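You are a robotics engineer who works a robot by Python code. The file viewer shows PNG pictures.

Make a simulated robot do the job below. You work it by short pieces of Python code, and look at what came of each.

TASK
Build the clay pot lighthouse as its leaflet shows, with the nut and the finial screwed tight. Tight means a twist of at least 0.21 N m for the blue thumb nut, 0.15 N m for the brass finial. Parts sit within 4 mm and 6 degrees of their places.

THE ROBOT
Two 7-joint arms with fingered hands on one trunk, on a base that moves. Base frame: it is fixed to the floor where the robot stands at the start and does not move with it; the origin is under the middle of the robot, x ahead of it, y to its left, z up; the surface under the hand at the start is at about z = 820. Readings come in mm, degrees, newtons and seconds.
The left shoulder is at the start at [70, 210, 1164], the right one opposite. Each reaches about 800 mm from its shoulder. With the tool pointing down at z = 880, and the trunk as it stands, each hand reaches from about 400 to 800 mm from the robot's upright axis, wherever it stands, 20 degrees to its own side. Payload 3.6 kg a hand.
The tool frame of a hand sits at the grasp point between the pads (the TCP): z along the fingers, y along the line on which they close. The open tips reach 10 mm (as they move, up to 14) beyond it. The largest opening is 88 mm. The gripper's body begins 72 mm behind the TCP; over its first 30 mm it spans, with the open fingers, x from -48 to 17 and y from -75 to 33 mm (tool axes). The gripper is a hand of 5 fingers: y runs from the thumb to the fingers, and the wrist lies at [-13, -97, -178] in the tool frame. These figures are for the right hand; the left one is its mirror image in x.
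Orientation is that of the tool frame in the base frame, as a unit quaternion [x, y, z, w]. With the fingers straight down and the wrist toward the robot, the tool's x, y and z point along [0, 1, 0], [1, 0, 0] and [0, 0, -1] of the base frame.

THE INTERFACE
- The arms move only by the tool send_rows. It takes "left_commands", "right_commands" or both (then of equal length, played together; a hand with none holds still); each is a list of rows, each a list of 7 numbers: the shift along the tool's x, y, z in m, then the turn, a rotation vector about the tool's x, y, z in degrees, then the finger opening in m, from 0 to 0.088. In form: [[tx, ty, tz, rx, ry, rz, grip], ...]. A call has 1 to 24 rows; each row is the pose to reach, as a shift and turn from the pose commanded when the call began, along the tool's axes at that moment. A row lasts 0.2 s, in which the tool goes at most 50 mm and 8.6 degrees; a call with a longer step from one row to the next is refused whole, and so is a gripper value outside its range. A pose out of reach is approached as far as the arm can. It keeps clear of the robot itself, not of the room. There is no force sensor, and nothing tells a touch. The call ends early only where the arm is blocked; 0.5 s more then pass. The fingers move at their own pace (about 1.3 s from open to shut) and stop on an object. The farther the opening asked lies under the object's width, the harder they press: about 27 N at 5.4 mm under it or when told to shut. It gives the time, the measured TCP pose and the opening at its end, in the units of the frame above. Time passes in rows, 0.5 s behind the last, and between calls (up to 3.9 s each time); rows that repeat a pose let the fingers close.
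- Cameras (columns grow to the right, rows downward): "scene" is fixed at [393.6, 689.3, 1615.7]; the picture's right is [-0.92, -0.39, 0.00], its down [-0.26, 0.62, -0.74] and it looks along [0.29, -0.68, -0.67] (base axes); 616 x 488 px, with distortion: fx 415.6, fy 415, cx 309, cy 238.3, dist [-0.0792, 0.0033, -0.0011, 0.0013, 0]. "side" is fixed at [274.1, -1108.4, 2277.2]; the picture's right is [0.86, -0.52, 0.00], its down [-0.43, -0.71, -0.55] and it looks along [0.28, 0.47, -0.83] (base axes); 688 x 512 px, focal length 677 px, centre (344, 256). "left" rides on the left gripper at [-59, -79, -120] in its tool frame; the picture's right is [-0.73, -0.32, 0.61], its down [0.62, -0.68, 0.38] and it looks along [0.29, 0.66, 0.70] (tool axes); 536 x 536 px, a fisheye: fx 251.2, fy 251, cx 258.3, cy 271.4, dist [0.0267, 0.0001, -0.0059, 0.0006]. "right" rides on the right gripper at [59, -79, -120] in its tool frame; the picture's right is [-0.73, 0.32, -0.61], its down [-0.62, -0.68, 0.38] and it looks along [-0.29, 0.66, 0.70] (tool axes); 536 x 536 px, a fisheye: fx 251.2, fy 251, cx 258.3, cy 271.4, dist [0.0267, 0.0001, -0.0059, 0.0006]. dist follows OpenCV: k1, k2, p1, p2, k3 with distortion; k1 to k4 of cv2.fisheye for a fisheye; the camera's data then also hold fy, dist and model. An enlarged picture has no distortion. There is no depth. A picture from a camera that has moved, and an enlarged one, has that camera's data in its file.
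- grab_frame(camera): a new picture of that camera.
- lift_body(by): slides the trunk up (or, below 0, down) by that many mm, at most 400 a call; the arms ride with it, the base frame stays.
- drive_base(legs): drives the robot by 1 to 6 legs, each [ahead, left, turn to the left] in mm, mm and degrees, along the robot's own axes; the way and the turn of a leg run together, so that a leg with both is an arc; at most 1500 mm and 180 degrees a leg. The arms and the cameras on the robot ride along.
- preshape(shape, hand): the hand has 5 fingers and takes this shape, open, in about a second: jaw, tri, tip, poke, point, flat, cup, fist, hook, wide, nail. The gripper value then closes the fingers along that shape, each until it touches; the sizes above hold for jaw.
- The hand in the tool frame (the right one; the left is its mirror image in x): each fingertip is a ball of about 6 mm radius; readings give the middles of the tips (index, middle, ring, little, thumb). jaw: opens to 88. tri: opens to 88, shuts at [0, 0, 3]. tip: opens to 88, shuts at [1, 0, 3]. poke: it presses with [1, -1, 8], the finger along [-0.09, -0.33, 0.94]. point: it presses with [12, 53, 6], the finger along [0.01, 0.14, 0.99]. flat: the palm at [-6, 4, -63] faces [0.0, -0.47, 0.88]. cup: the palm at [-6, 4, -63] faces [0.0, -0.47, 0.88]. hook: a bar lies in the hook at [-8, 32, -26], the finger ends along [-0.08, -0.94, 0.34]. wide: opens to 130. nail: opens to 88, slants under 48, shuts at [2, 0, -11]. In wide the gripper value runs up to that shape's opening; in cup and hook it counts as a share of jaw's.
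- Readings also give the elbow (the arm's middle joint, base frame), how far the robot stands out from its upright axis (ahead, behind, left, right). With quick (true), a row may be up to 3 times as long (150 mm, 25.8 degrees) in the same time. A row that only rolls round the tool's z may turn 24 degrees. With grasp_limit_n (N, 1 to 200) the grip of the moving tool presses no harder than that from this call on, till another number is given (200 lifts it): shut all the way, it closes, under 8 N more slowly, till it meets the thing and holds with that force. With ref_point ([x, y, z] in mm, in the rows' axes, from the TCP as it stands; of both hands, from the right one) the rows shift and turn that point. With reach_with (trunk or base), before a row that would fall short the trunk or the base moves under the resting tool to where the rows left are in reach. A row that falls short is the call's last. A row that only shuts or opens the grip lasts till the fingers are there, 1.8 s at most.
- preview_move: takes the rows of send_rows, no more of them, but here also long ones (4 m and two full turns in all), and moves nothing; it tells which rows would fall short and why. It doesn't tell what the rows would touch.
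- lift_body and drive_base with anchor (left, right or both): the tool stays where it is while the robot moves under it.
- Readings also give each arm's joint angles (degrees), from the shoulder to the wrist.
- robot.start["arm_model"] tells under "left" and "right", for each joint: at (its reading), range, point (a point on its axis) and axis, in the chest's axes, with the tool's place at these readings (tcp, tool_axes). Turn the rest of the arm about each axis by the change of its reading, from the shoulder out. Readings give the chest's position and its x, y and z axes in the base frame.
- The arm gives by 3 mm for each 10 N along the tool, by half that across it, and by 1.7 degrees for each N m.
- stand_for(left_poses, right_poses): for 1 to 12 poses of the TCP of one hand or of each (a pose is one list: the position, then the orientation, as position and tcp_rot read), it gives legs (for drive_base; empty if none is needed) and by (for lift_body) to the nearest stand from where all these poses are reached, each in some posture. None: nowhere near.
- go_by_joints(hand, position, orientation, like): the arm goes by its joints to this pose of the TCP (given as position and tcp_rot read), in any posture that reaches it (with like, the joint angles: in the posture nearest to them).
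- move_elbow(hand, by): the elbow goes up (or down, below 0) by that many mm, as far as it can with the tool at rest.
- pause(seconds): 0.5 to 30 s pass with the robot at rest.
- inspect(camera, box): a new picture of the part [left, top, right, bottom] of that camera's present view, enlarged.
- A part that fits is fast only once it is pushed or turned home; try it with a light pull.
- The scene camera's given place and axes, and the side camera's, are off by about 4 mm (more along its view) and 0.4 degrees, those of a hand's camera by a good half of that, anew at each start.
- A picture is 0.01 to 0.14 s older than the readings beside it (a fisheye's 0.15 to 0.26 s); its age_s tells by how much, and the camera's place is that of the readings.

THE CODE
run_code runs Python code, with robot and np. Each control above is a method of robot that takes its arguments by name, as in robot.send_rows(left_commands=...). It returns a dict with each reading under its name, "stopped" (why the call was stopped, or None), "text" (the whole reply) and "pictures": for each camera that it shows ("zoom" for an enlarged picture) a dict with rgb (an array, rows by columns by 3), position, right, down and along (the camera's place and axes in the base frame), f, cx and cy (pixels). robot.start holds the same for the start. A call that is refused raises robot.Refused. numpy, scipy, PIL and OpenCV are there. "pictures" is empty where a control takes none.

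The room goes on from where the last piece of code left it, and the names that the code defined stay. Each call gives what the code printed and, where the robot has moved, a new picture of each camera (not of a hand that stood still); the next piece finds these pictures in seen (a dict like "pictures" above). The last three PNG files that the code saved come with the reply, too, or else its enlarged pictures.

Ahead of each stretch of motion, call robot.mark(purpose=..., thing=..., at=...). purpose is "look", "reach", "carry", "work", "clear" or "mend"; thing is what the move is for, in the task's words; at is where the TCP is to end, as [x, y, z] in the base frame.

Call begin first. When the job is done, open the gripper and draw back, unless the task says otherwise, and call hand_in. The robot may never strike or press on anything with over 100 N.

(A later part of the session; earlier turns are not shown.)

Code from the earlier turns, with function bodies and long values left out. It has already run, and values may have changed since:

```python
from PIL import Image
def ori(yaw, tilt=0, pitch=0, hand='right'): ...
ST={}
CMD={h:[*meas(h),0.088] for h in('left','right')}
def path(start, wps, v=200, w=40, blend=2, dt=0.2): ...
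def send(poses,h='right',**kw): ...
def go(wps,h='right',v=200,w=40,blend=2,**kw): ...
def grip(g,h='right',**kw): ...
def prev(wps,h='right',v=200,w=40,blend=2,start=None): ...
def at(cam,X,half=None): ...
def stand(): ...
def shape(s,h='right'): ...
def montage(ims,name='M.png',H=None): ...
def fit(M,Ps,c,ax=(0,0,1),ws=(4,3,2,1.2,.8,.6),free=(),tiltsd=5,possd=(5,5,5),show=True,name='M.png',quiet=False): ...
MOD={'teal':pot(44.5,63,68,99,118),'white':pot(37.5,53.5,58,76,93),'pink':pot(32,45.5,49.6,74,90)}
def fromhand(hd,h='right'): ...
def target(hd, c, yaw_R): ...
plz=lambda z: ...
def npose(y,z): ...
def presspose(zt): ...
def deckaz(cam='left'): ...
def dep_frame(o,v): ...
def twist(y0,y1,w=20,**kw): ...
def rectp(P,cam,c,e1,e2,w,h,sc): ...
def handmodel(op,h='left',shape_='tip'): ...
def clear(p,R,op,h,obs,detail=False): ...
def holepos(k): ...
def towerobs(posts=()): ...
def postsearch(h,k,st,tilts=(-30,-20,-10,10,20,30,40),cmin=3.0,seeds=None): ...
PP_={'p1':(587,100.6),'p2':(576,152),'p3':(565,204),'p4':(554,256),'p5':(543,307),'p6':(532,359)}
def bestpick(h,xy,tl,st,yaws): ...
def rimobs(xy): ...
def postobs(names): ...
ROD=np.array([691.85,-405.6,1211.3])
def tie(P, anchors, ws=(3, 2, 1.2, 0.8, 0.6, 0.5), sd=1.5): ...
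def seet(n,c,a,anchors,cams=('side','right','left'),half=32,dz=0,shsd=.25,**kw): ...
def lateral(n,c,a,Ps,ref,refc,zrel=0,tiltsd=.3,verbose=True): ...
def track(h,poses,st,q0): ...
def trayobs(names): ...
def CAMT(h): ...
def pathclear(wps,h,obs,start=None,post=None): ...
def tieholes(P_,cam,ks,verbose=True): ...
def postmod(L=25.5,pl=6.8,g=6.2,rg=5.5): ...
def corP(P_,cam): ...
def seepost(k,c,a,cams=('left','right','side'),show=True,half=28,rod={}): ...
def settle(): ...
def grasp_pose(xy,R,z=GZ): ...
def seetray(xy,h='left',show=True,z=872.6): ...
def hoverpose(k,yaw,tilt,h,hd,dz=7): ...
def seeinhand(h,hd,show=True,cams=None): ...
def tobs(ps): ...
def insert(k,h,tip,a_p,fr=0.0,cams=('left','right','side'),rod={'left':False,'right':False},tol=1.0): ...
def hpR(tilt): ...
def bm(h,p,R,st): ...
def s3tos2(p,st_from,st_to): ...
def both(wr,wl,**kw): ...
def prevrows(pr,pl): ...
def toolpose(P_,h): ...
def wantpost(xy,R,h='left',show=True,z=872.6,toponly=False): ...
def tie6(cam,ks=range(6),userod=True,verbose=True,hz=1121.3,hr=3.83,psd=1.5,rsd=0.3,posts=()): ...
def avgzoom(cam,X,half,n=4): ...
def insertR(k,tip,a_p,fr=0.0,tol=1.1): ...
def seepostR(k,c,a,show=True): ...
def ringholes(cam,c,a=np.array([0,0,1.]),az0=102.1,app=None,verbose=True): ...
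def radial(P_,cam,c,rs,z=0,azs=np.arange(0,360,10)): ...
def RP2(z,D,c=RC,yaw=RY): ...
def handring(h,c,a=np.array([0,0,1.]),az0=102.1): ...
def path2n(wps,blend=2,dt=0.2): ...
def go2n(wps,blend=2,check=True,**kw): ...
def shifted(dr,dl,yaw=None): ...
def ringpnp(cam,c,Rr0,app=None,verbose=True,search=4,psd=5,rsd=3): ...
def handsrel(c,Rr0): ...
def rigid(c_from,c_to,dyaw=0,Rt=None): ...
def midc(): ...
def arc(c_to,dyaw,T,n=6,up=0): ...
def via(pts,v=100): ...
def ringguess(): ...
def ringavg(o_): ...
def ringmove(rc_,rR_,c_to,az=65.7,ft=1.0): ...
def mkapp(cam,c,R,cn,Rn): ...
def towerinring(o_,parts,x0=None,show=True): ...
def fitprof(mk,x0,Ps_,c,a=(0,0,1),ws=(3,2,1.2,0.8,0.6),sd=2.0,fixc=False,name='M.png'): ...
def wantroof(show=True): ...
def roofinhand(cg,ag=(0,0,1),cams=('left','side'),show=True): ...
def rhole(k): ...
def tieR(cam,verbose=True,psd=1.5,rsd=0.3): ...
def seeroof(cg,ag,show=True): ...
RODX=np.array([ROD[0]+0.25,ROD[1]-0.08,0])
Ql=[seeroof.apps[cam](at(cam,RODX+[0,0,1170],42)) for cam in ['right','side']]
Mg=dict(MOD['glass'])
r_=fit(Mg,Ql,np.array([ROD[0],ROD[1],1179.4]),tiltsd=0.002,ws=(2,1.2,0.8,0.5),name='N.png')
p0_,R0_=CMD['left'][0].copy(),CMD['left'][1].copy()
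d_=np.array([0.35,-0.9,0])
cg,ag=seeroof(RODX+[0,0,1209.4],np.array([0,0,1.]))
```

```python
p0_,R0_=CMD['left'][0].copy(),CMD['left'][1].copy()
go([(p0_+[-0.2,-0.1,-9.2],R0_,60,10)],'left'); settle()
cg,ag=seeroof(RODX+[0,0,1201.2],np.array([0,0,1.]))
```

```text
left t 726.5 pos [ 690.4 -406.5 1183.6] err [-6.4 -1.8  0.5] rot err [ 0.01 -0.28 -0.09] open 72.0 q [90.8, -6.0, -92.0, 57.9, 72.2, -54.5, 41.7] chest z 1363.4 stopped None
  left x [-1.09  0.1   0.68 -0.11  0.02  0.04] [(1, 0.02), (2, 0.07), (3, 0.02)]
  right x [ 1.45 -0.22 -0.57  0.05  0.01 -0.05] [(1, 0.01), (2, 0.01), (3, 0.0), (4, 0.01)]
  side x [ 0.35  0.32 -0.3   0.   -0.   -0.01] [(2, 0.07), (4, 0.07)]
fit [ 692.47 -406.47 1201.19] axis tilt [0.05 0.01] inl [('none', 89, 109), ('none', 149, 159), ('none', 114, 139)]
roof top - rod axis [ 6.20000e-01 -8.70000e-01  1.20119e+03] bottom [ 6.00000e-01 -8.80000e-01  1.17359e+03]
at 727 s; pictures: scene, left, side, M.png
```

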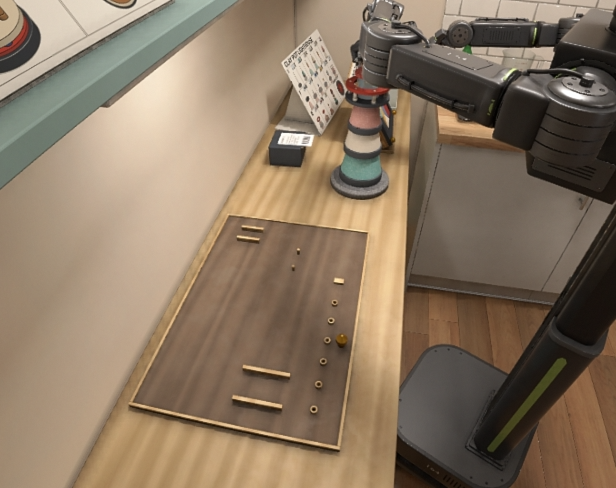

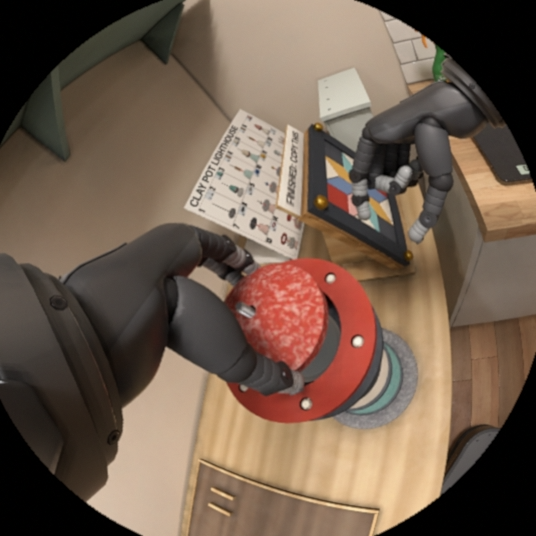

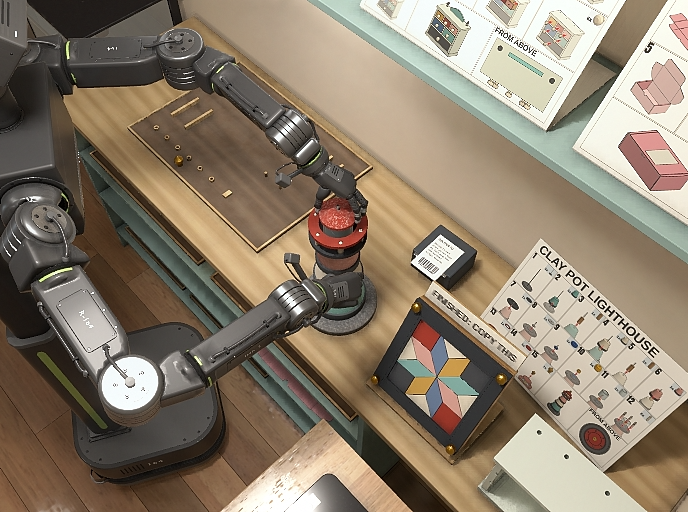

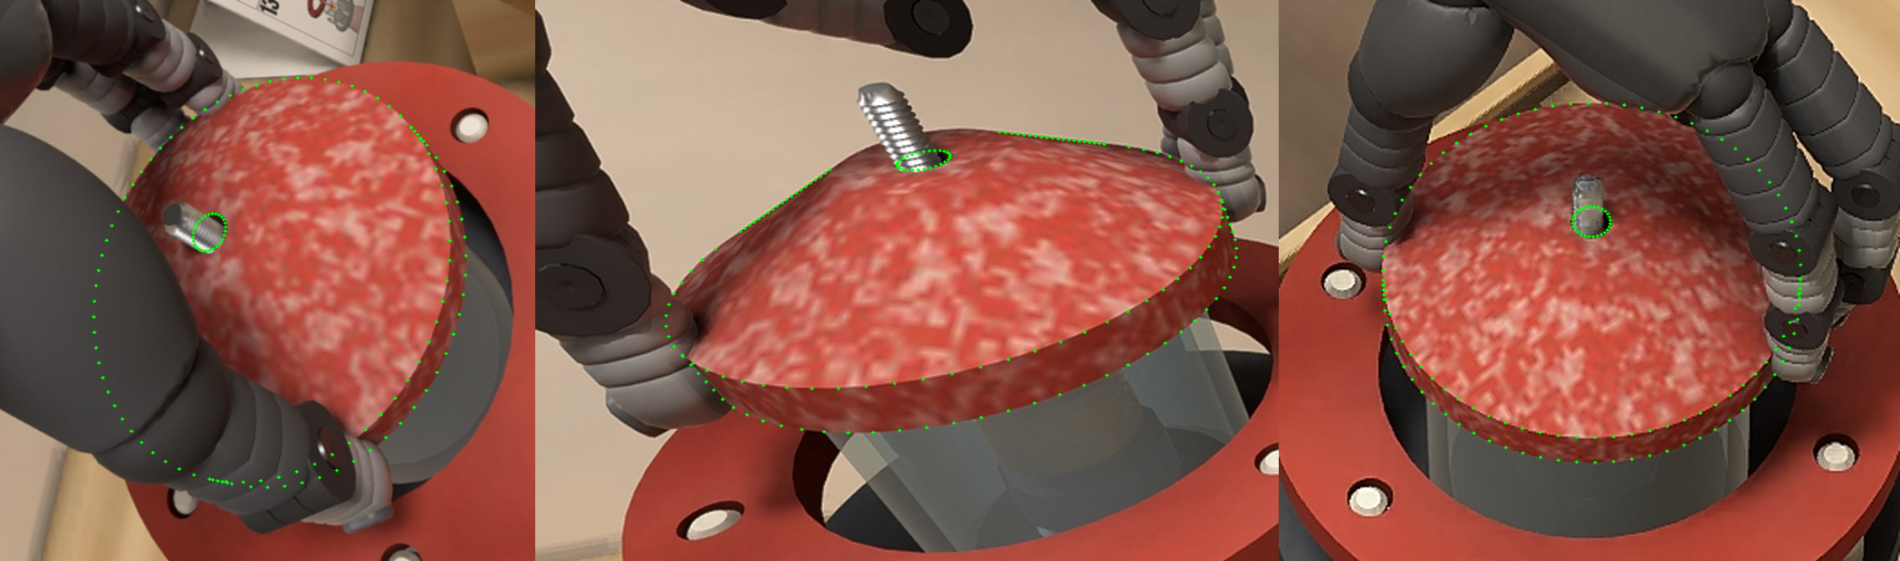

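```python
st=stand()
FZ=1222.
def fpose(yaw,tilt,h,z=FZ,c=None):
    R=ori(yaw,tilt,hand=h); c=RODX if c is None else c
    return np.array([c[0],c[1],z])-R@np.array([0,-0.5,3.0]),R
for zt in [1365,1400]:
  s_=(st[0],st[1],st[2],zt)
  for h in ['right','left']:
    for tl_ in [15,25,35]:
        row=[round(bm(h,*fpose(y,tl_,h),s_)) for y in range(-105,76,15)]
        print(zt,h,tl_,dict(zip(range(-105,76,15),row)))
```

```text
1365 right 15 {-105: 0, -90: 3, -75: 6, -60: 9, -45: 13, -30: 18, -15: 24, 0: 28, 15: 27, 30: 19, 45: 10, 60: 0, 75: -1}
1365 right 25 {-105: 2, -90: 3, -75: 6, -60: 10, -45: 16, -30: 25, -15: 31, 0: 32, 15: 24, 30: 14, 45: 2, 60: -1, 75: -1}
1365 right 35 {-105: -1, -90: 0, -75: 4, -60: 11, -45: 22, -30: 33, -15: 39, 0: 34, 15: 20, 30: 7, 45: -1, 60: -1, 75: -1}
1365 left 15 {-105: -1, -90: -1, -75: 5, -60: 16, -45: 19, -30: 19, -15: 16, 0: 11, 15: 4, 30: -1, 45: -1, 60: -1, 75: -1}
1365 left 25 {-105: -1, -90: -1, -75: -1, -60: 16, -45: 22, -30: 24, -15: 22, 0: 17, 15: 11, 30: 2, 45: -1, 60: -1, 75: -1}
1365 left 35 {-105: -1, -90: -1, -75: -1, -60: 14, -45: 24, -30: 28, -15: 27, 0: 20, 15: 12, 30: 6, 45: -1, 60: -1, 75: -1}
1400 right 15 {-105: 1, -90: 4, -75: 6, -60: 9, -45: 13, -30: 20, -15: 27, 0: 31, 15: 30, 30: 22, 45: 12, 60: 2, 75: -1}
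1400 right 25 {-105: 2, -90: 3, -75: 5, -60: 10, -45: 17, -30: 27, -15: 34, 0: 36, 15: 27, 30: 16, 45: 4, 60: -1, 75: -1}
1400 right 35 {-105: -1, -90: 0, -75: 2, -60: 11, -45: 23, -30: 36, -15: 43, 0: 37, 15: 23, 30: 9, 45: -1, 60: -1, 75: -1}
1400 left 15 {-105: -1, -90: -1, -75: 6, -60: 16, -45: 19, -30: 19, -15: 16, 0: 11, 15: 4, 30: -1, 45: -1, 60: -1, 75: -1}
1400 left 25 {-105: -1, -90: -1, -75: -1, -60: 16, -45: 22, -30: 24, -15: 22, 0: 18, 15: 11, 30: 3, 45: -1, 60: -1, 75: -1}
1400 left 35 {-105: -1, -90: -1, -75: -1, -60: 13, -45: 24, -30: 28, -15: 27, 0: 20, 15: 11, 30: 5, 45: -1, 60: -1, 75: -1}
at 727 s; pictures: none, as the robot has not moved
```

```python
FIN=np.array([534.45,198.68,863.2])
MOD['fin']={'prof':np.array([[0,2.0],[2.0,2.0],[12.25,-8.7],[12.25,-17.95],[7.9,-18.0],[7.9,-33.5],[0,-33.5]]),'edges':[1,2,3,5],'sides':[1,2,4]}
p0_,R0_=CMD['left'][0].copy(),CMD['left'][1].copy()
robot.mark(purpose='clear',thing='red roof',at=[float(x) for x in p0_+[0,0,55]])
send([(p0_+[-0.3,0.7,0.5],R0_,0.086)]*4,'left')
RF=ori(-52,22,hand='left')
pg=FIN+[0,0,-13.3]-RF@np.array([0,-0.7,3.0])
wps=[(p0_+[0,0,20],R0_,86,80),(p0_+[0,5,58],R0_,86,170),((680,-280,1235),ori(-45,12,hand='left'),70,220),((610,30,1060),ori(-48,20,hand='left'),42,240),(pg+[12,-12,90],RF,40,240),(pg+[1.5,1.5,34],RF,40,140)]
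ps=path([p0_,R0_,0.086],wps); print(len(ps),track('left',ps,stand(),np.array(ST['left_joint angles'],float)))
t_=prev(wps,'left')['text']; assert t_.startswith('every')
robot.mark(purpose='reach',thing='brass finial',at=[float(x) for x in pg])
go(wps,'left')
print(ST['left_fingertips'])
```

```text
left t 728.9 pos [ 691.4 -405.8 1184.1] err [-5.1 -1.8  0.5] rot err [ 0.01 -0.28 -0.09] open 85.5 q [90.9, -5.8, -92.1, 58.5, 72.0, -54.6, 42.1] chest z 1363.3 stopped None
22 (array([ 26.,  80., -84.,  89., 162., -30., -91.]), np.float64(0.0), 1, np.float64(20.0), np.float64(25.0))
22 rows; every row is in reach
left fingertips at the last pose, as now bent (base frame): [[558.0, 158.0, 886.0], [569.0, 165.0, 880.0], [561.0, 227.0, 922.0], [569.0, 235.0, 923.0], [504.0, 238.0, 884.0]]
left t 734.5 pos [535.9 199.1 886.7] err [-1.4 -1.2  0. ] rot err [ 0.04 -0.03  0.05] open 40.4 q [32.7, 79.4, -91.6, 88.8, 164.8, -28.9, -93.6] chest z 1368.4 stopped None
[[-6.9, 25.8, 4.2], [8.5, 25.8, 3.4], [20.5, -5.9, -46.4], [30.1, -7.5, -52.2], [0.3, -27.5, 2.7]]
at 734 s; pictures: scene, left, side
```

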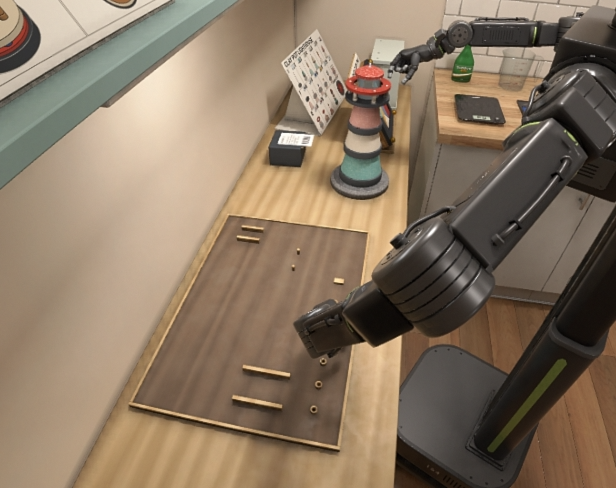

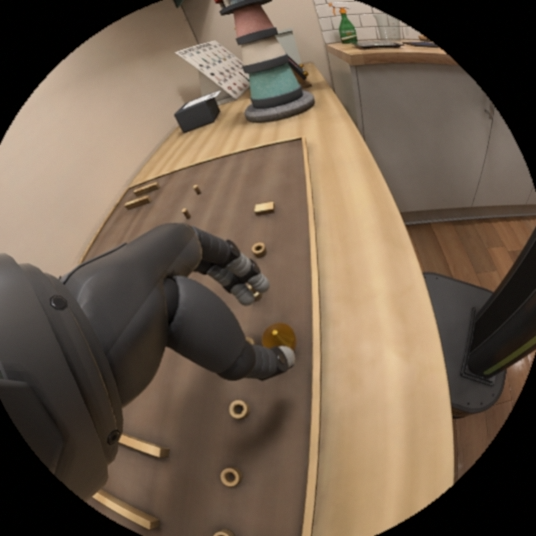

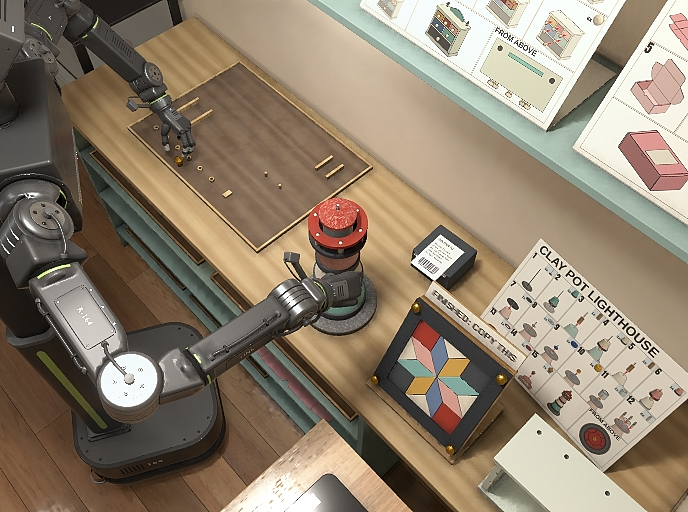

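```python
shape('tip','left'); settle(); print(CMD['left'][2])
def wantfin(h,cg,R,show=True,zsd=4):
    P_=at(h,cg-[0,0,14],24)
    r_=fit(MOD['fin'],[P_],cg,tiltsd=0.002,possd=(4,4,zsd),show=show)
    pt,Rt_=toolpose(P_,h)
    w=r_[0]+[0,0,-13.3]-R@np.array([0,-0.7,3.0])-pt
    ey=R[:,1].copy(); ey[2]=0; ey/=np.linalg.norm(ey); ex=np.array([-ey[1],ey[0],0])
    print('want',w.round(2),'perp %.2f along %.2f'%(w@ex,w@ey),'tcp-cmd',(pt-CMD[h][0]).round(2))
    return w,w@ex,w@ey,r_[0]
RF=ori(-58,24,hand='left')
w_,perp,al_,cf_=wantfin('left',FIN,RF,zsd=1)
pc_=CMD['left'][0]+w_
print(clear(pc_,RF,40,'left',[(PP_[p][0],PP_[p][1],7.5,830,839) for p in ['p2','p3','p4']]+[(550,250,400,800,834.5)],True))
print(prev([(pc_+[0,0,16],RF,40,60),(pc_,RF,38,50)],'left')['text'][:30])
```

```text
tip 82.4 [[0.0, 48.2, 1.3], [7.1, -2.9, -38.6], [20.5, -5.9, -46.4], [30.1, -7.5, -52.2], [0.2, -48.8, 0.8]]
0.088
fit [535.38 198.76 862.93] axis tilt [-0.  0.] inl [('left', 127, 143)]
want [  1.2   -0.89 -35.28] perp 0.55 along 1.39 tcp-cmd [-1.68 -0.62  0.97]
[21.7 19.2 32.6  9. ]
6 rows; every row is in reach
left fingertips at the last pose, as now bent (base frame): [[562.0, 157.0, 849.0], [554.0, 213.0, 884.0], [565.0, 224.0, 884.0], [574.0, 230.0, 886.0], [510.0, 241.0, 849.0]]
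every row is in reach
left fin
at 736 s; pictures: scene, left, side, M.png
```

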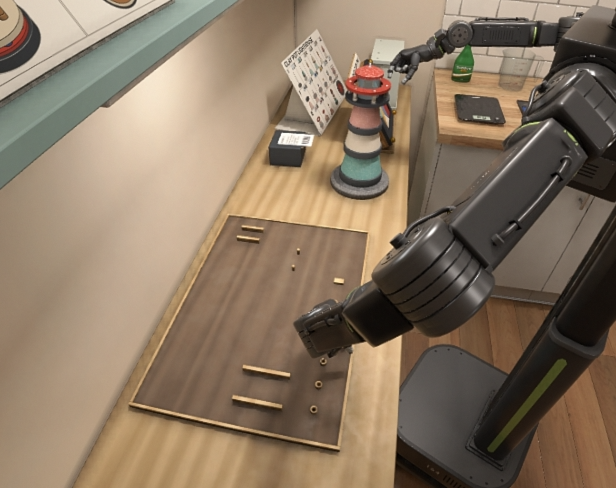

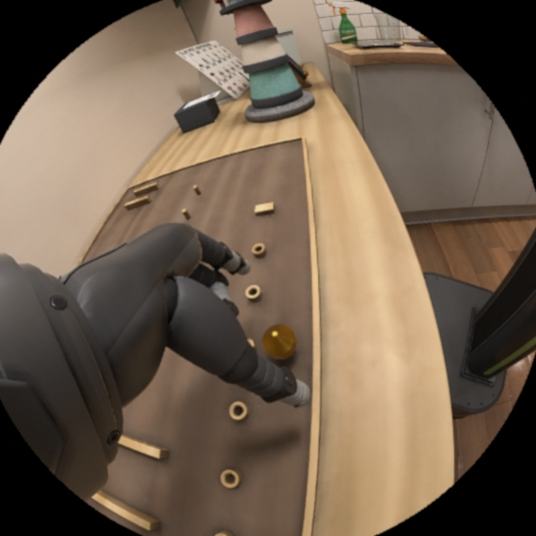

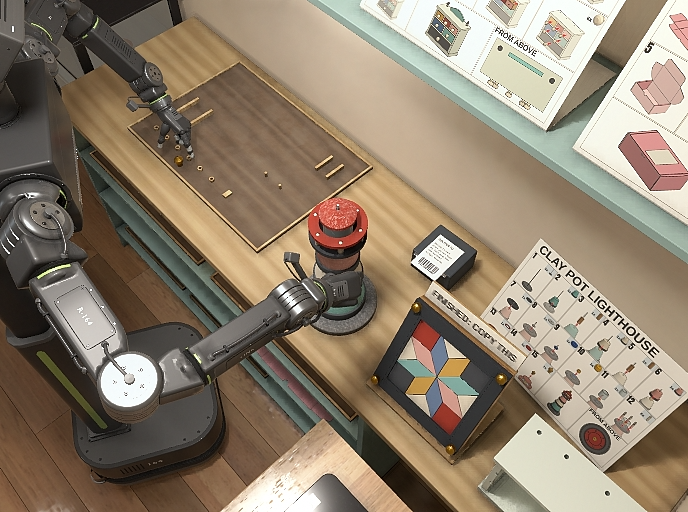

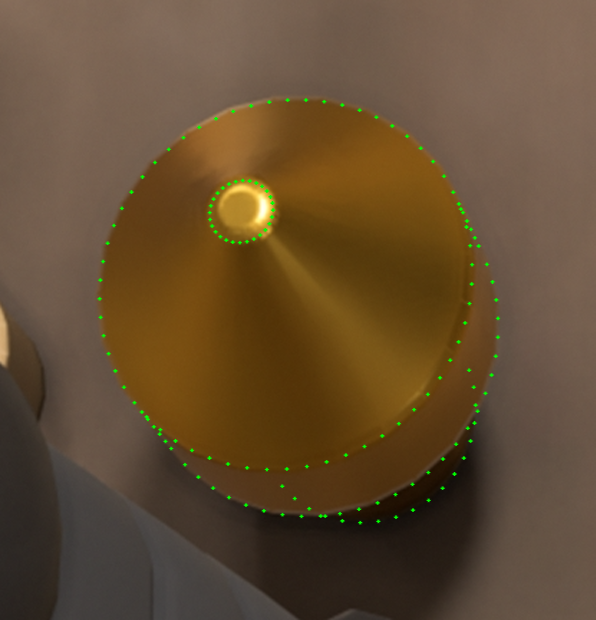

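```python
go([(pc_+[0,0,18],RF,44,30),(pc_,RF,36,35)],'left'); settle()
w_,perp,al_,cf_=wantfin('left',cf_,RF,zsd=1)
if abs(perp)<1.0 and abs(al_)<1.6 and abs(w_[2])<1.6:
    grip(10,'left',grasp_limit_n=10); settle()
    w_,perp,al_,cf_=wantfin('left',cf_,RF,zsd=1)
    im1=np.array(Image.open('M.png')); montage([im1,at('side',FIN-[0,0,10],30)['rgb']],'M.png',H=620)
```

```text
left t 738.0 pos [536.1 197.4 851. ] err [-2.4 -2.  -0.4] rot err [ 0.1   0.03 -0.23] open 34.8 q [19.2, 70.5, -74.0, 76.1, 152.1, -39.4, -89.4] chest z 1369.7 stopped None
fit [534.45 197.15 862.98] axis tilt [-0.  0.] inl [('left', 117, 142)]
want [-0.12  0.09  0.57] perp -0.06 along -0.14 tcp-cmd [-2.49 -2.33  0.45]
left t 739.7 pos [536.1 197.3 850.6] err [-2.4 -2.1 -0.8] rot err [ 0.   -0.12 -0.31] open 23.0 q [19.2, 70.5, -74.0, 76.1, 152.2, -39.4, -89.5] chest z 1369.6 stopped None
fit [535.47 196.08 863.93] axis tilt [-0. -0.] inl [('left', 93, 132)]
want [ 0.88 -1.07  1.72] perp 0.18 along 1.38 tcp-cmd [-2.48 -2.23  0.26]
at 740 s; pictures: scene, left, side, M.png
```

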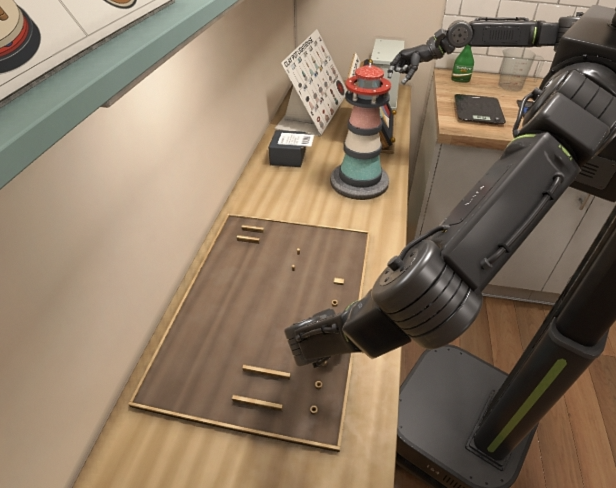

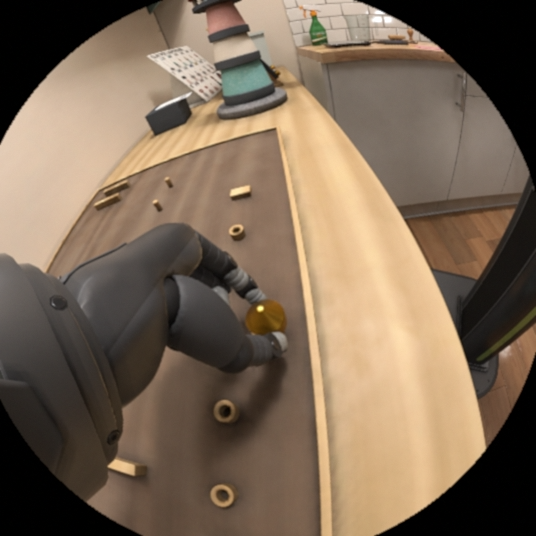

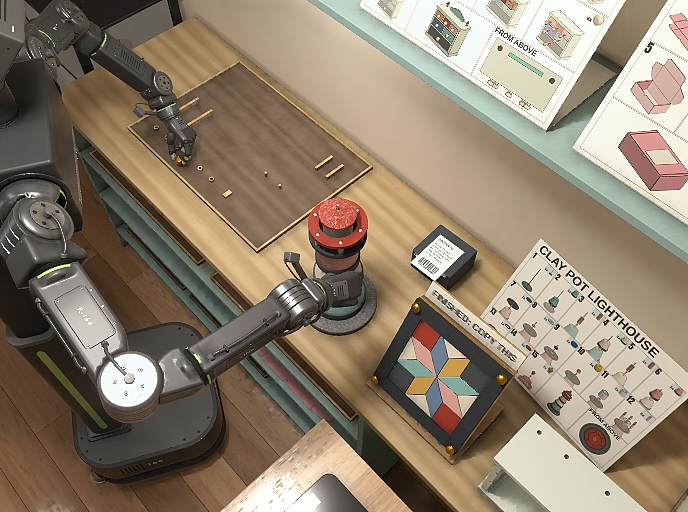

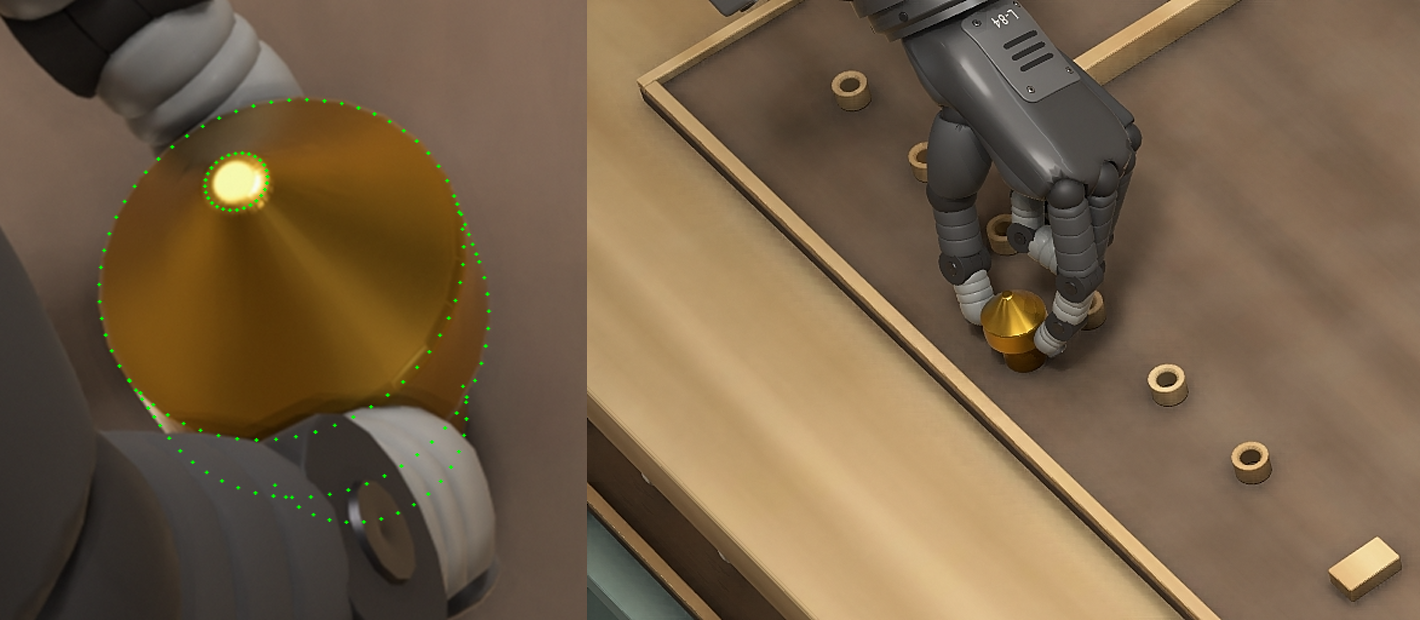

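```python
axf=RF.T@np.array([0,0,1.]); HF=(np.array([0,0.3,2.0])+13.3*axf,axf)
pT,RT=target(HF,RODX+[0,0,1253.8],ori(8,24,hand='left'))
pT=pT+[5.0,1.5,0]
p0_=CMD['left'][0].copy()
wps=[(p0_+[0,0,15],RF,10,50),(p0_+[6,-6,60],RF,10,160),((640,-60,1110),ori(-35,24,hand='left'),10,220),(pT+[-5,70,22],ori(0,24,hand='left'),10,220),(pT+[0,0,20],RT,10,150),(pT,RT,10,60)]
ps=path(CMD['left'],wps); print(len(ps),[(round(np.hypot(*(p-ROD)[:2])),round(p[2]-22)) for p,R,g in ps[-10:]])
print(track('left',ps,stand(),np.array(ST['left_joint angles'],float)))
t_=prev(wps,'left')['text']; assert t_.startswith('every')
robot.mark(purpose='carry',thing='brass finial onto the rod',at=[float(x) for x in pT+[0,0,-15]])
go(wps,'left'); settle()
def seefin(cg,ag,cams=('left','right','side'),show=True,free=(),tiltsd=3):
    apps={cam:tieR(cam,rsd=0.05 if cam in('side','scene') else 0.3) for cam in cams}
    Ql=[apps[cam](at(cam,cg-[0,0,18],28)) for cam in apps]
    r_=fit(MOD['fin'],Ql,cg,ag,tiltsd=tiltsd,show=show,free=free); print('finial ref - rod',(r_[0]-RODX).round(2),'bottom',(r_[0]-33.5*r_[1]-RODX).round(2))
    seefin.apps=apps; seefin.r=r_; seefin.Q=Ql
    return r_[0],r_[1]
cg,ag=seefin(*fromhand(HF,'left'))
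```

```text
24 [(222, 1159), (184, 1180), (146, 1201), (108, 1222), (73, 1237), (41, 1241), (16, 1239), (6, 1232), (5, 1223), (5, 1220)]
(array([100.,  -9., -99.,  64.,  62., -70., 112.]), np.float64(0.0), 2, np.float64(20.0), np.float64(29.0))
24 rows; every row is in reach
left fingertips at the last pose, as now bent (base frame): [[708.0, -404.0, 1240.0], [685.0, -379.0, 1283.0], [680.0, -365.0, 1282.0], [678.0, -354.0, 1283.0], [675.0, -408.0, 1241.0]]
left t 746.1 pos [ 691.7 -404.  1242.8] err [-5.  -0.6  0.5] rot err [-0.11 -0.32 -0.47] open 21.3 q [99.2, -8.2, -96.9, 66.7, 59.4, -72.0, 112.7] chest z 1369.9 stopped None
  left x [ 0.06  0.21  0.4   0.07 -0.02  0.11] [(1, 0.03), (2, 0.04), (3, 0.02)]
  right x [ 1.55  1.22 -0.27  0.05 -0.01 -0.02] [(1, 0.0), (2, 0.01), (3, 0.01), (4, 0.01)]
  side x [ 0.65  0.77 -0.94  0.    0.01 -0.02] [(2, 0.08), (3, 0.07), (4, 0.02), (5, 0.1)]
fit [ 692.8  -406.41 1255.38] axis tilt [0.65 0.16] inl [('none', 95, 130), ('none', 122, 149), ('none', 132, 160)]
finial ref - rod [ 7.00000e-01 -7.30000e-01  1.25538e+03] bottom [ 3.30000e-01 -8.20000e-01  1.22188e+03]
at 747 s; pictures: scene, left, side, M.png
```

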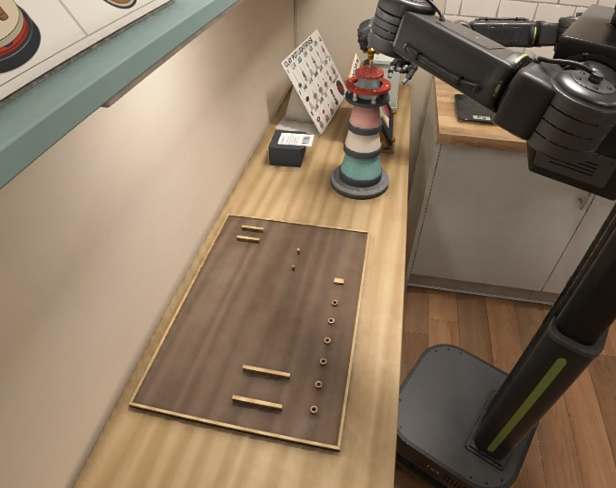

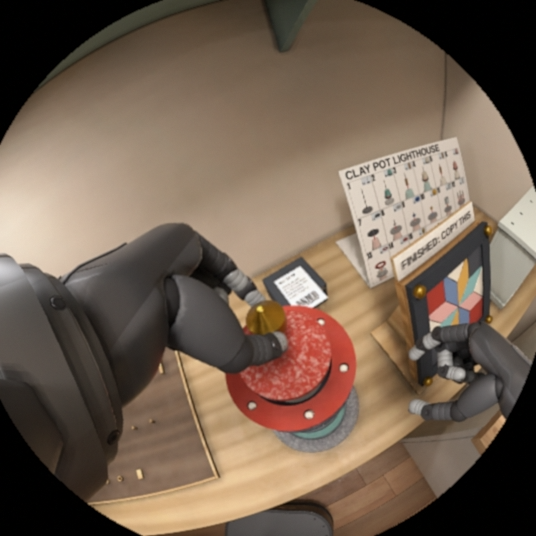

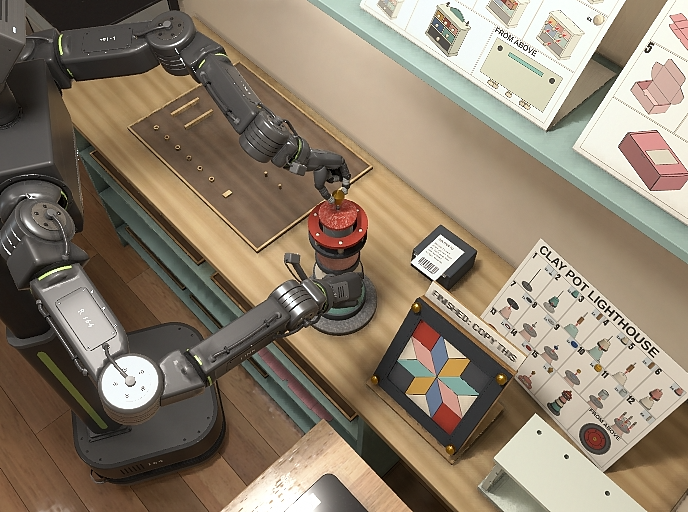

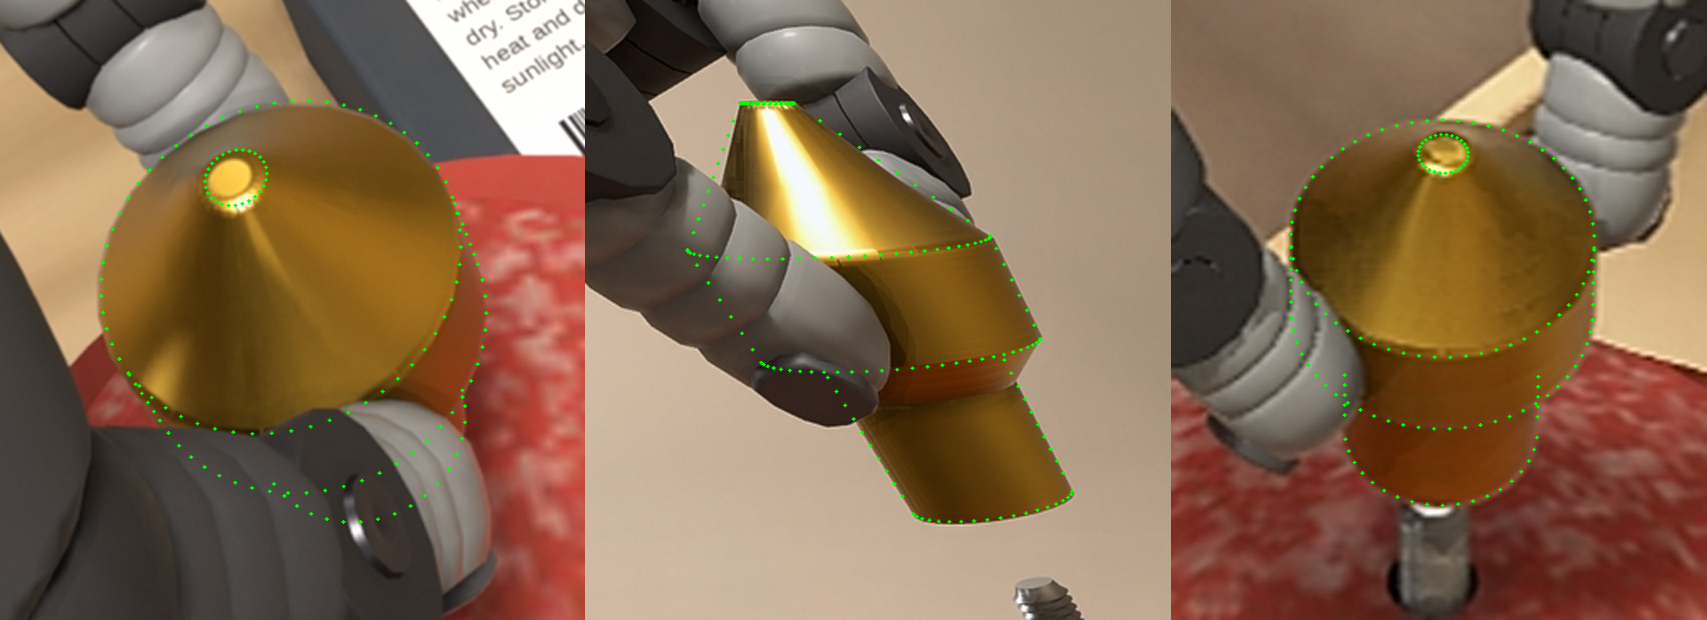

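```python
MOD['fin']={'prof':np.array([[0,2.0],[2.0,2.0],[12.25,-8.7],[12.25,-17.95],[7.9,-22.3],[7.9,-33.5],[0,-33.5]]),'edges':[1,2,3,5],'sides':[1,2,4]}
Ql=[seefin.apps[cam](at(cam,ROD-[0,0,4],14)) for cam in ['right','side']]
M_={'prof':MOD['rod']['prof'][:4].copy(),'edges':[1,2],'sides':[2]}; M_['prof'][3]=[2.94,-9]; M_['prof']=np.vstack([M_['prof'],[0,-9]])
r_=fit(M_,Ql,RODX+[0,0,1211.3],tiltsd=0.002,possd=(1,1,0.2),ws=(1,0.7,0.5),name='N.png'); print(r_[0]-RODX); rodnow=r_[0].copy()
p0_,R0_=CMD['left'][0].copy(),CMD['left'][1].copy()
bot=cg-33.5*ag
go([(p0_+(np.array([rodnow[0],rodnow[1],1213.8])-bot),R0_,10,14)],'left'); settle()
cg,ag=seefin(RODX+[0.3,0,1247.3],ag)
```

```text
fit [ 691.75 -406.27 1211.43] axis tilt [-0.  0.] inl [('none', 46, 54), ('none', 35, 62)]
[-3.49474466e-01 -5.86712124e-01  1.21143149e+03]
left t 748.0 pos [ 691.  -402.3 1233.4] err [-5.   0.9 -0.8] rot err [-0.11 -0.32 -0.47] open 20.7 q [98.4, -7.9, -97.3, 67.4, 58.6, -71.7, 113.5] chest z 1369.9 stopped None
  left x [-0.37 -0.09 -0.01  0.05  0.05 -0.01] [(1, 0.03), (2, 0.05), (3, 0.03)]
  right x [ 1.52  1.12 -0.4   0.05 -0.01 -0.03] [(1, 0.0), (2, 0.01), (3, 0.01), (4, 0.0)]
  side x [ 0.73  0.86 -0.97  0.    0.01 -0.01] [(1, 0.06), (2, 0.07), (4, 0.02), (5, 0.09)]
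fit [ 691.82 -404.77 1246.09] axis tilt [-0.63 -0.5 ] inl [('none', 97, 126), ('none', 111, 147), ('none', 124, 158)]
finial ref - rod [-2.80000e-01  9.10000e-01  1.24609e+03] bottom [8.0000e-02 1.2000e+00 1.2126e+03]
at 749 s; pictures: scene, left, side, N.png, M.png
```

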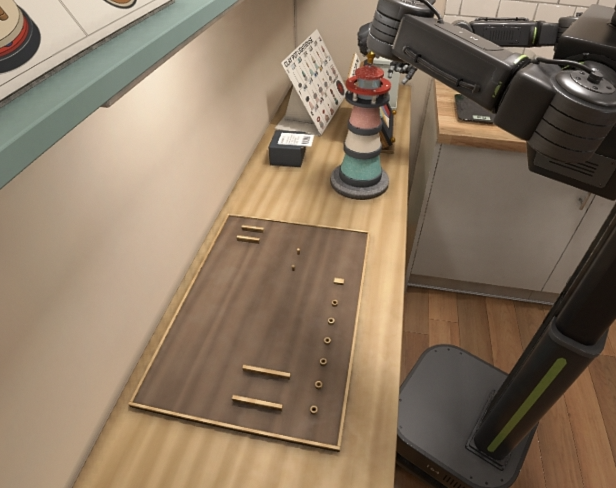

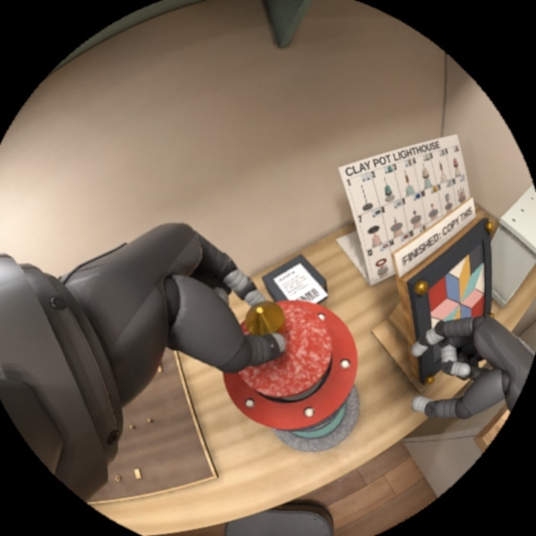

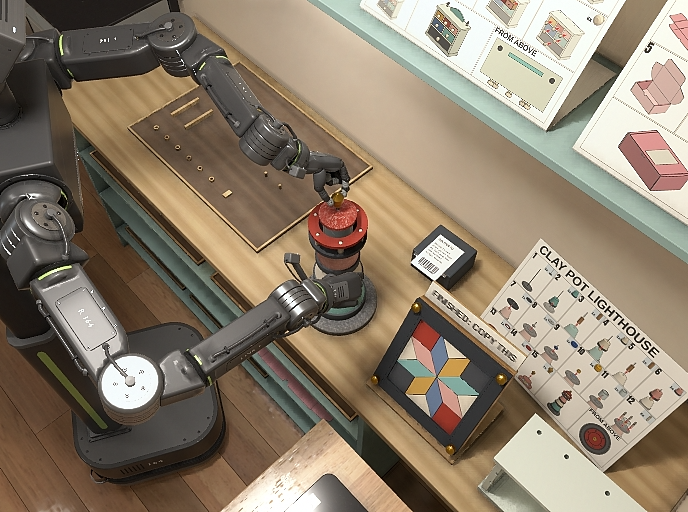

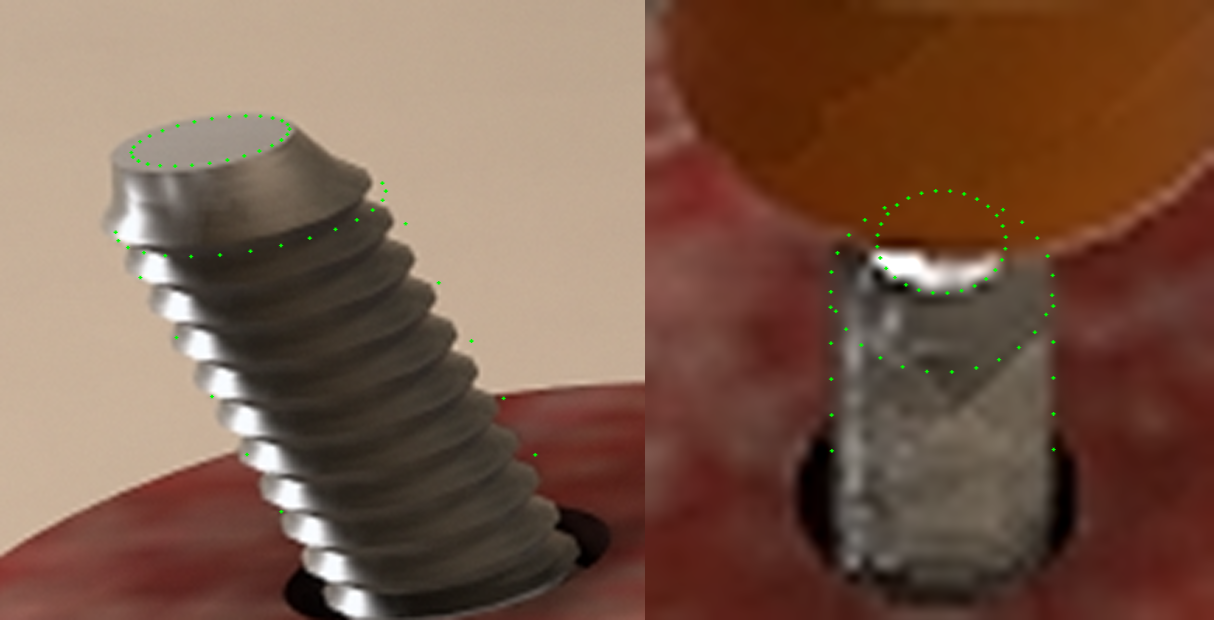

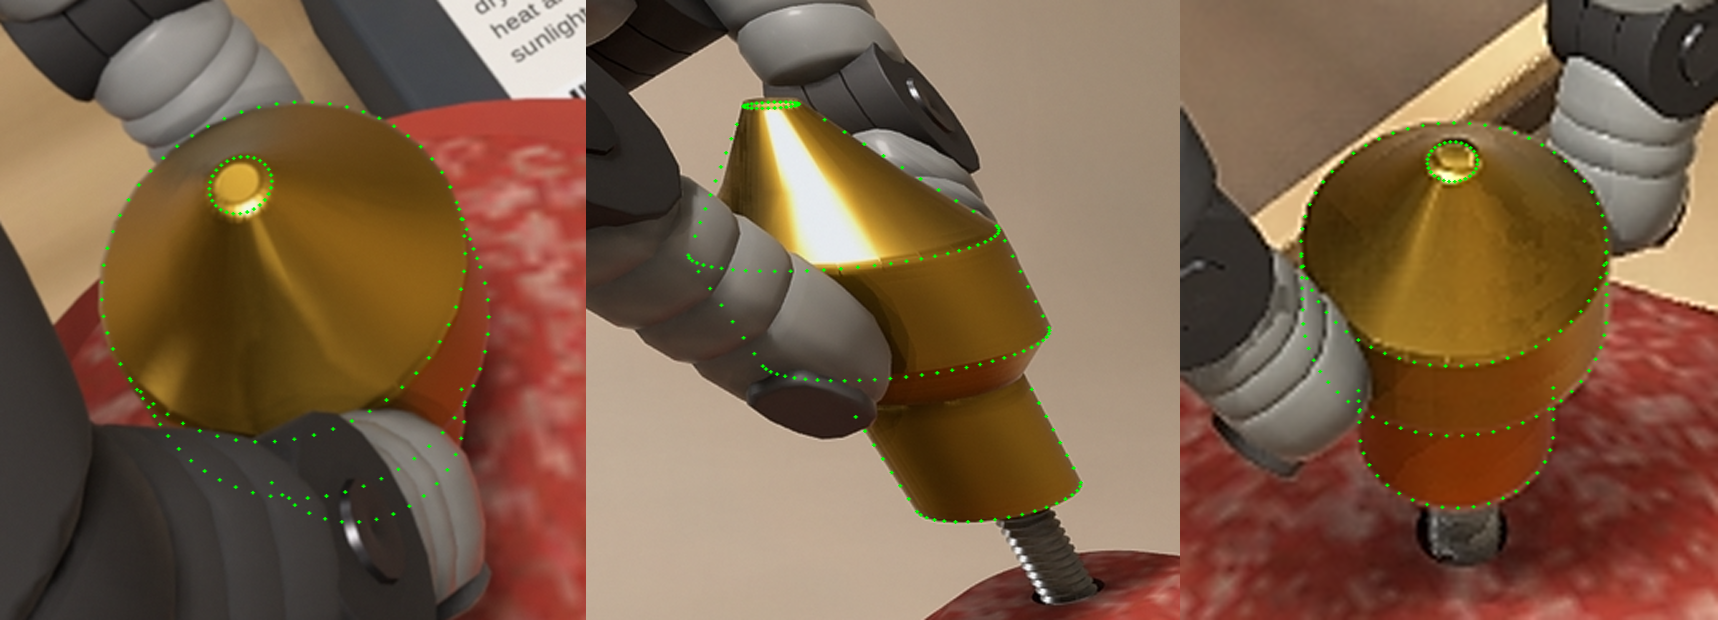

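```python
RODF=RODX+[-0.25,-0.25,0]
p0_,R0_=CMD['left'][0].copy(),CMD['left'][1].copy()
d_=np.array([-0.3,-1.5,0])
go([(p0_+d_,R0_,10,4),(p0_+d_+[0,0,-3.8],R0_,10,5)],'left'); settle()
cg,ag=seefin(RODF+[0,0,1242.5],np.array([0,0,1.]))
```

```text
left t 750.3 pos [ 690.8 -407.  1230.6] err [-4.9 -2.3  0.2] rot err [-0.11 -0.32 -0.47] open 20.6 q [98.0, -8.4, -97.5, 66.8, 58.2, -71.4, 113.5] chest z 1369.9 stopped None
  left x [-0.76 -0.43  1.12  0.09  0.04 -0.06] [(1, 0.04), (2, 0.16), (3, 0.06)]
  right x [ 1.55  1.2  -0.29  0.05 -0.01 -0.04] [(1, 0.01), (2, 0.01), (3, 0.01), (4, 0.01)]
  side x [ 0.53  0.58 -0.68  0.01  0.   -0.02] [(2, 0.06), (4, 0.05)]
fit [ 692.23 -407.02 1243.03] axis tilt [ 0.01 -0.95] inl [('none', 102, 129), ('none', 118, 143), ('none', 115, 158)]
finial ref - rod [ 1.30000e-01 -1.34000e+00  1.24303e+03] bottom [ 1.20000e-01 -7.80000e-01  1.20953e+03]
at 751 s; pictures: scene, left, side, M.png
```

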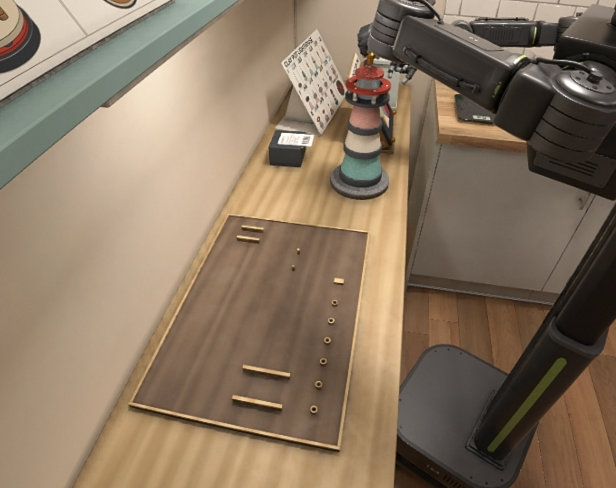

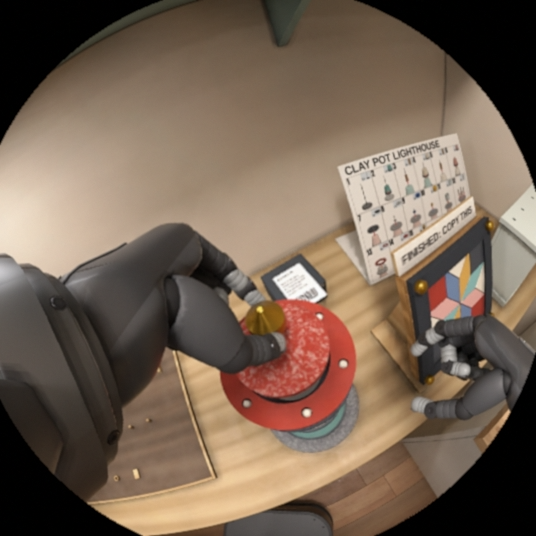

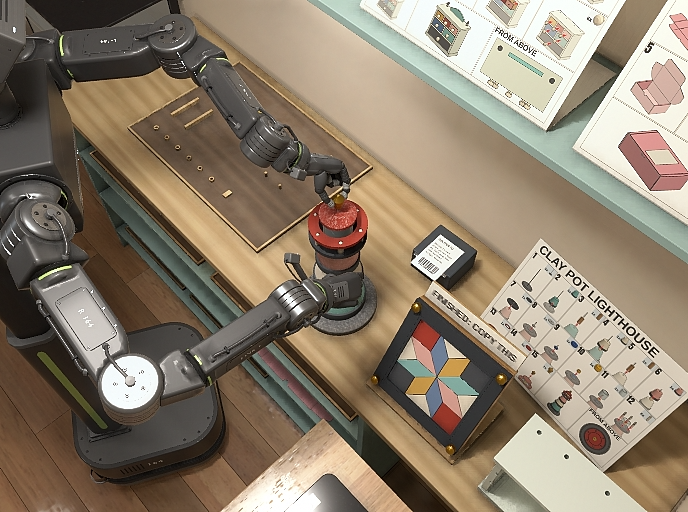

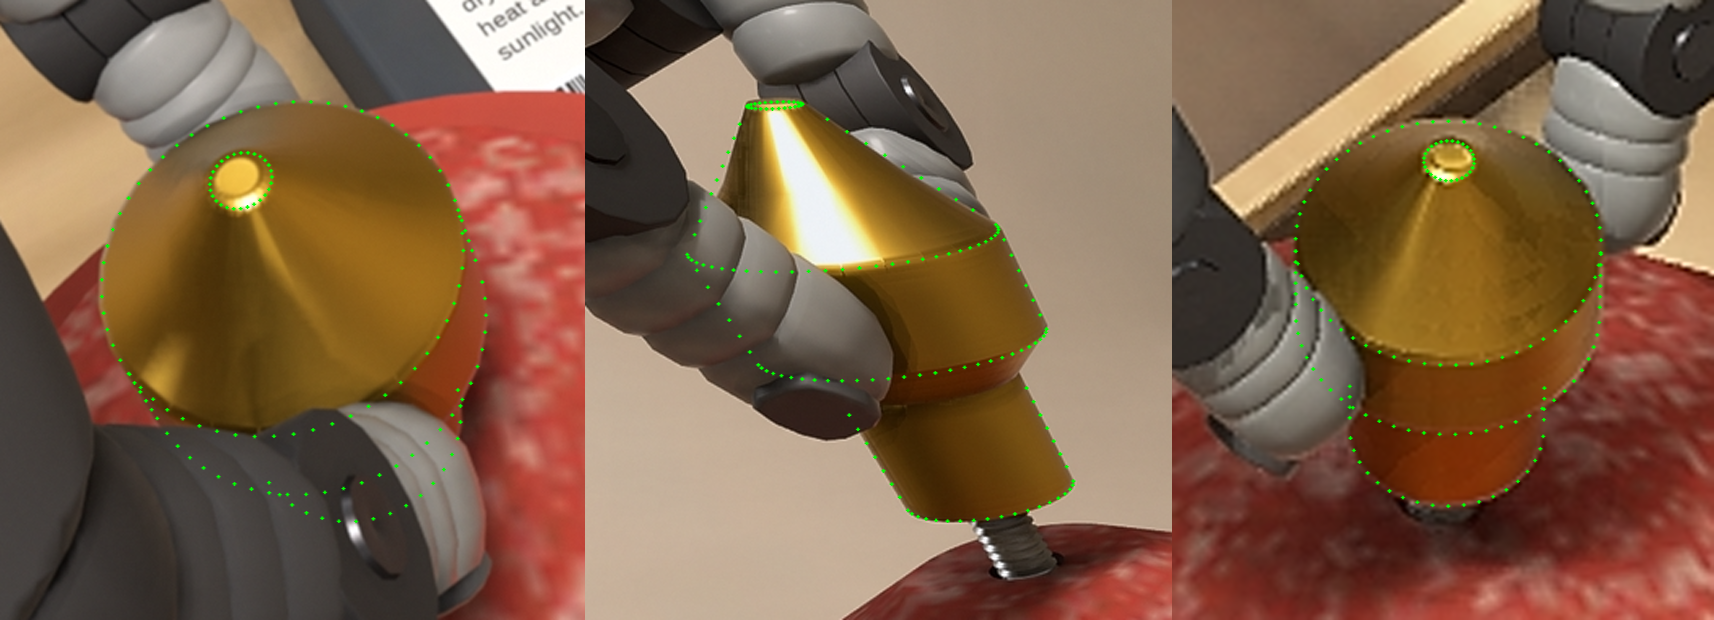

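```python
p0_,R0_=CMD['left'][0].copy(),CMD['left'][1].copy()
go([(p0_+[-0.2,0.4,-3.0],R0_,10,5)],'left'); settle()
cg,ag=seefin(RODF+[0,0,1240.5],np.array([0,0,1.]))
```

```text
left t 752.2 pos [ 691.4 -404.7 1228. ] err [-4.1 -0.4  0.6] rot err [-0.11 -0.28 -0.32] open 21.0 q [97.7, -8.3, -97.6, 67.0, 57.9, -71.4, 113.8] chest z 1369.9 stopped None
  left x [-1.08  0.54  1.35  0.22  0.07  0.02] [(1, 0.03), (2, 0.15), (3, 0.05)]
  right x [ 1.59  1.17 -0.39  0.06 -0.01 -0.04] [(1, 0.0), (2, 0.01), (3, 0.01), (4, 0.0)]
  side x [ 0.54  0.57 -0.62  0.    0.   -0.01] [(2, 0.11), (4, 0.02), (5, 0.09)]
fit [ 691.94 -407.18 1240.18] axis tilt [ 0.5  -2.13] inl [('none', 100, 128), ('none', 105, 145), ('none', 133, 156)]
finial ref - rod [-1.60000e-01 -1.50000e+00  1.24018e+03] bottom [-4.50000e-01 -2.50000e-01  1.20671e+03]
at 753 s; pictures: scene, left, side, M.png
```

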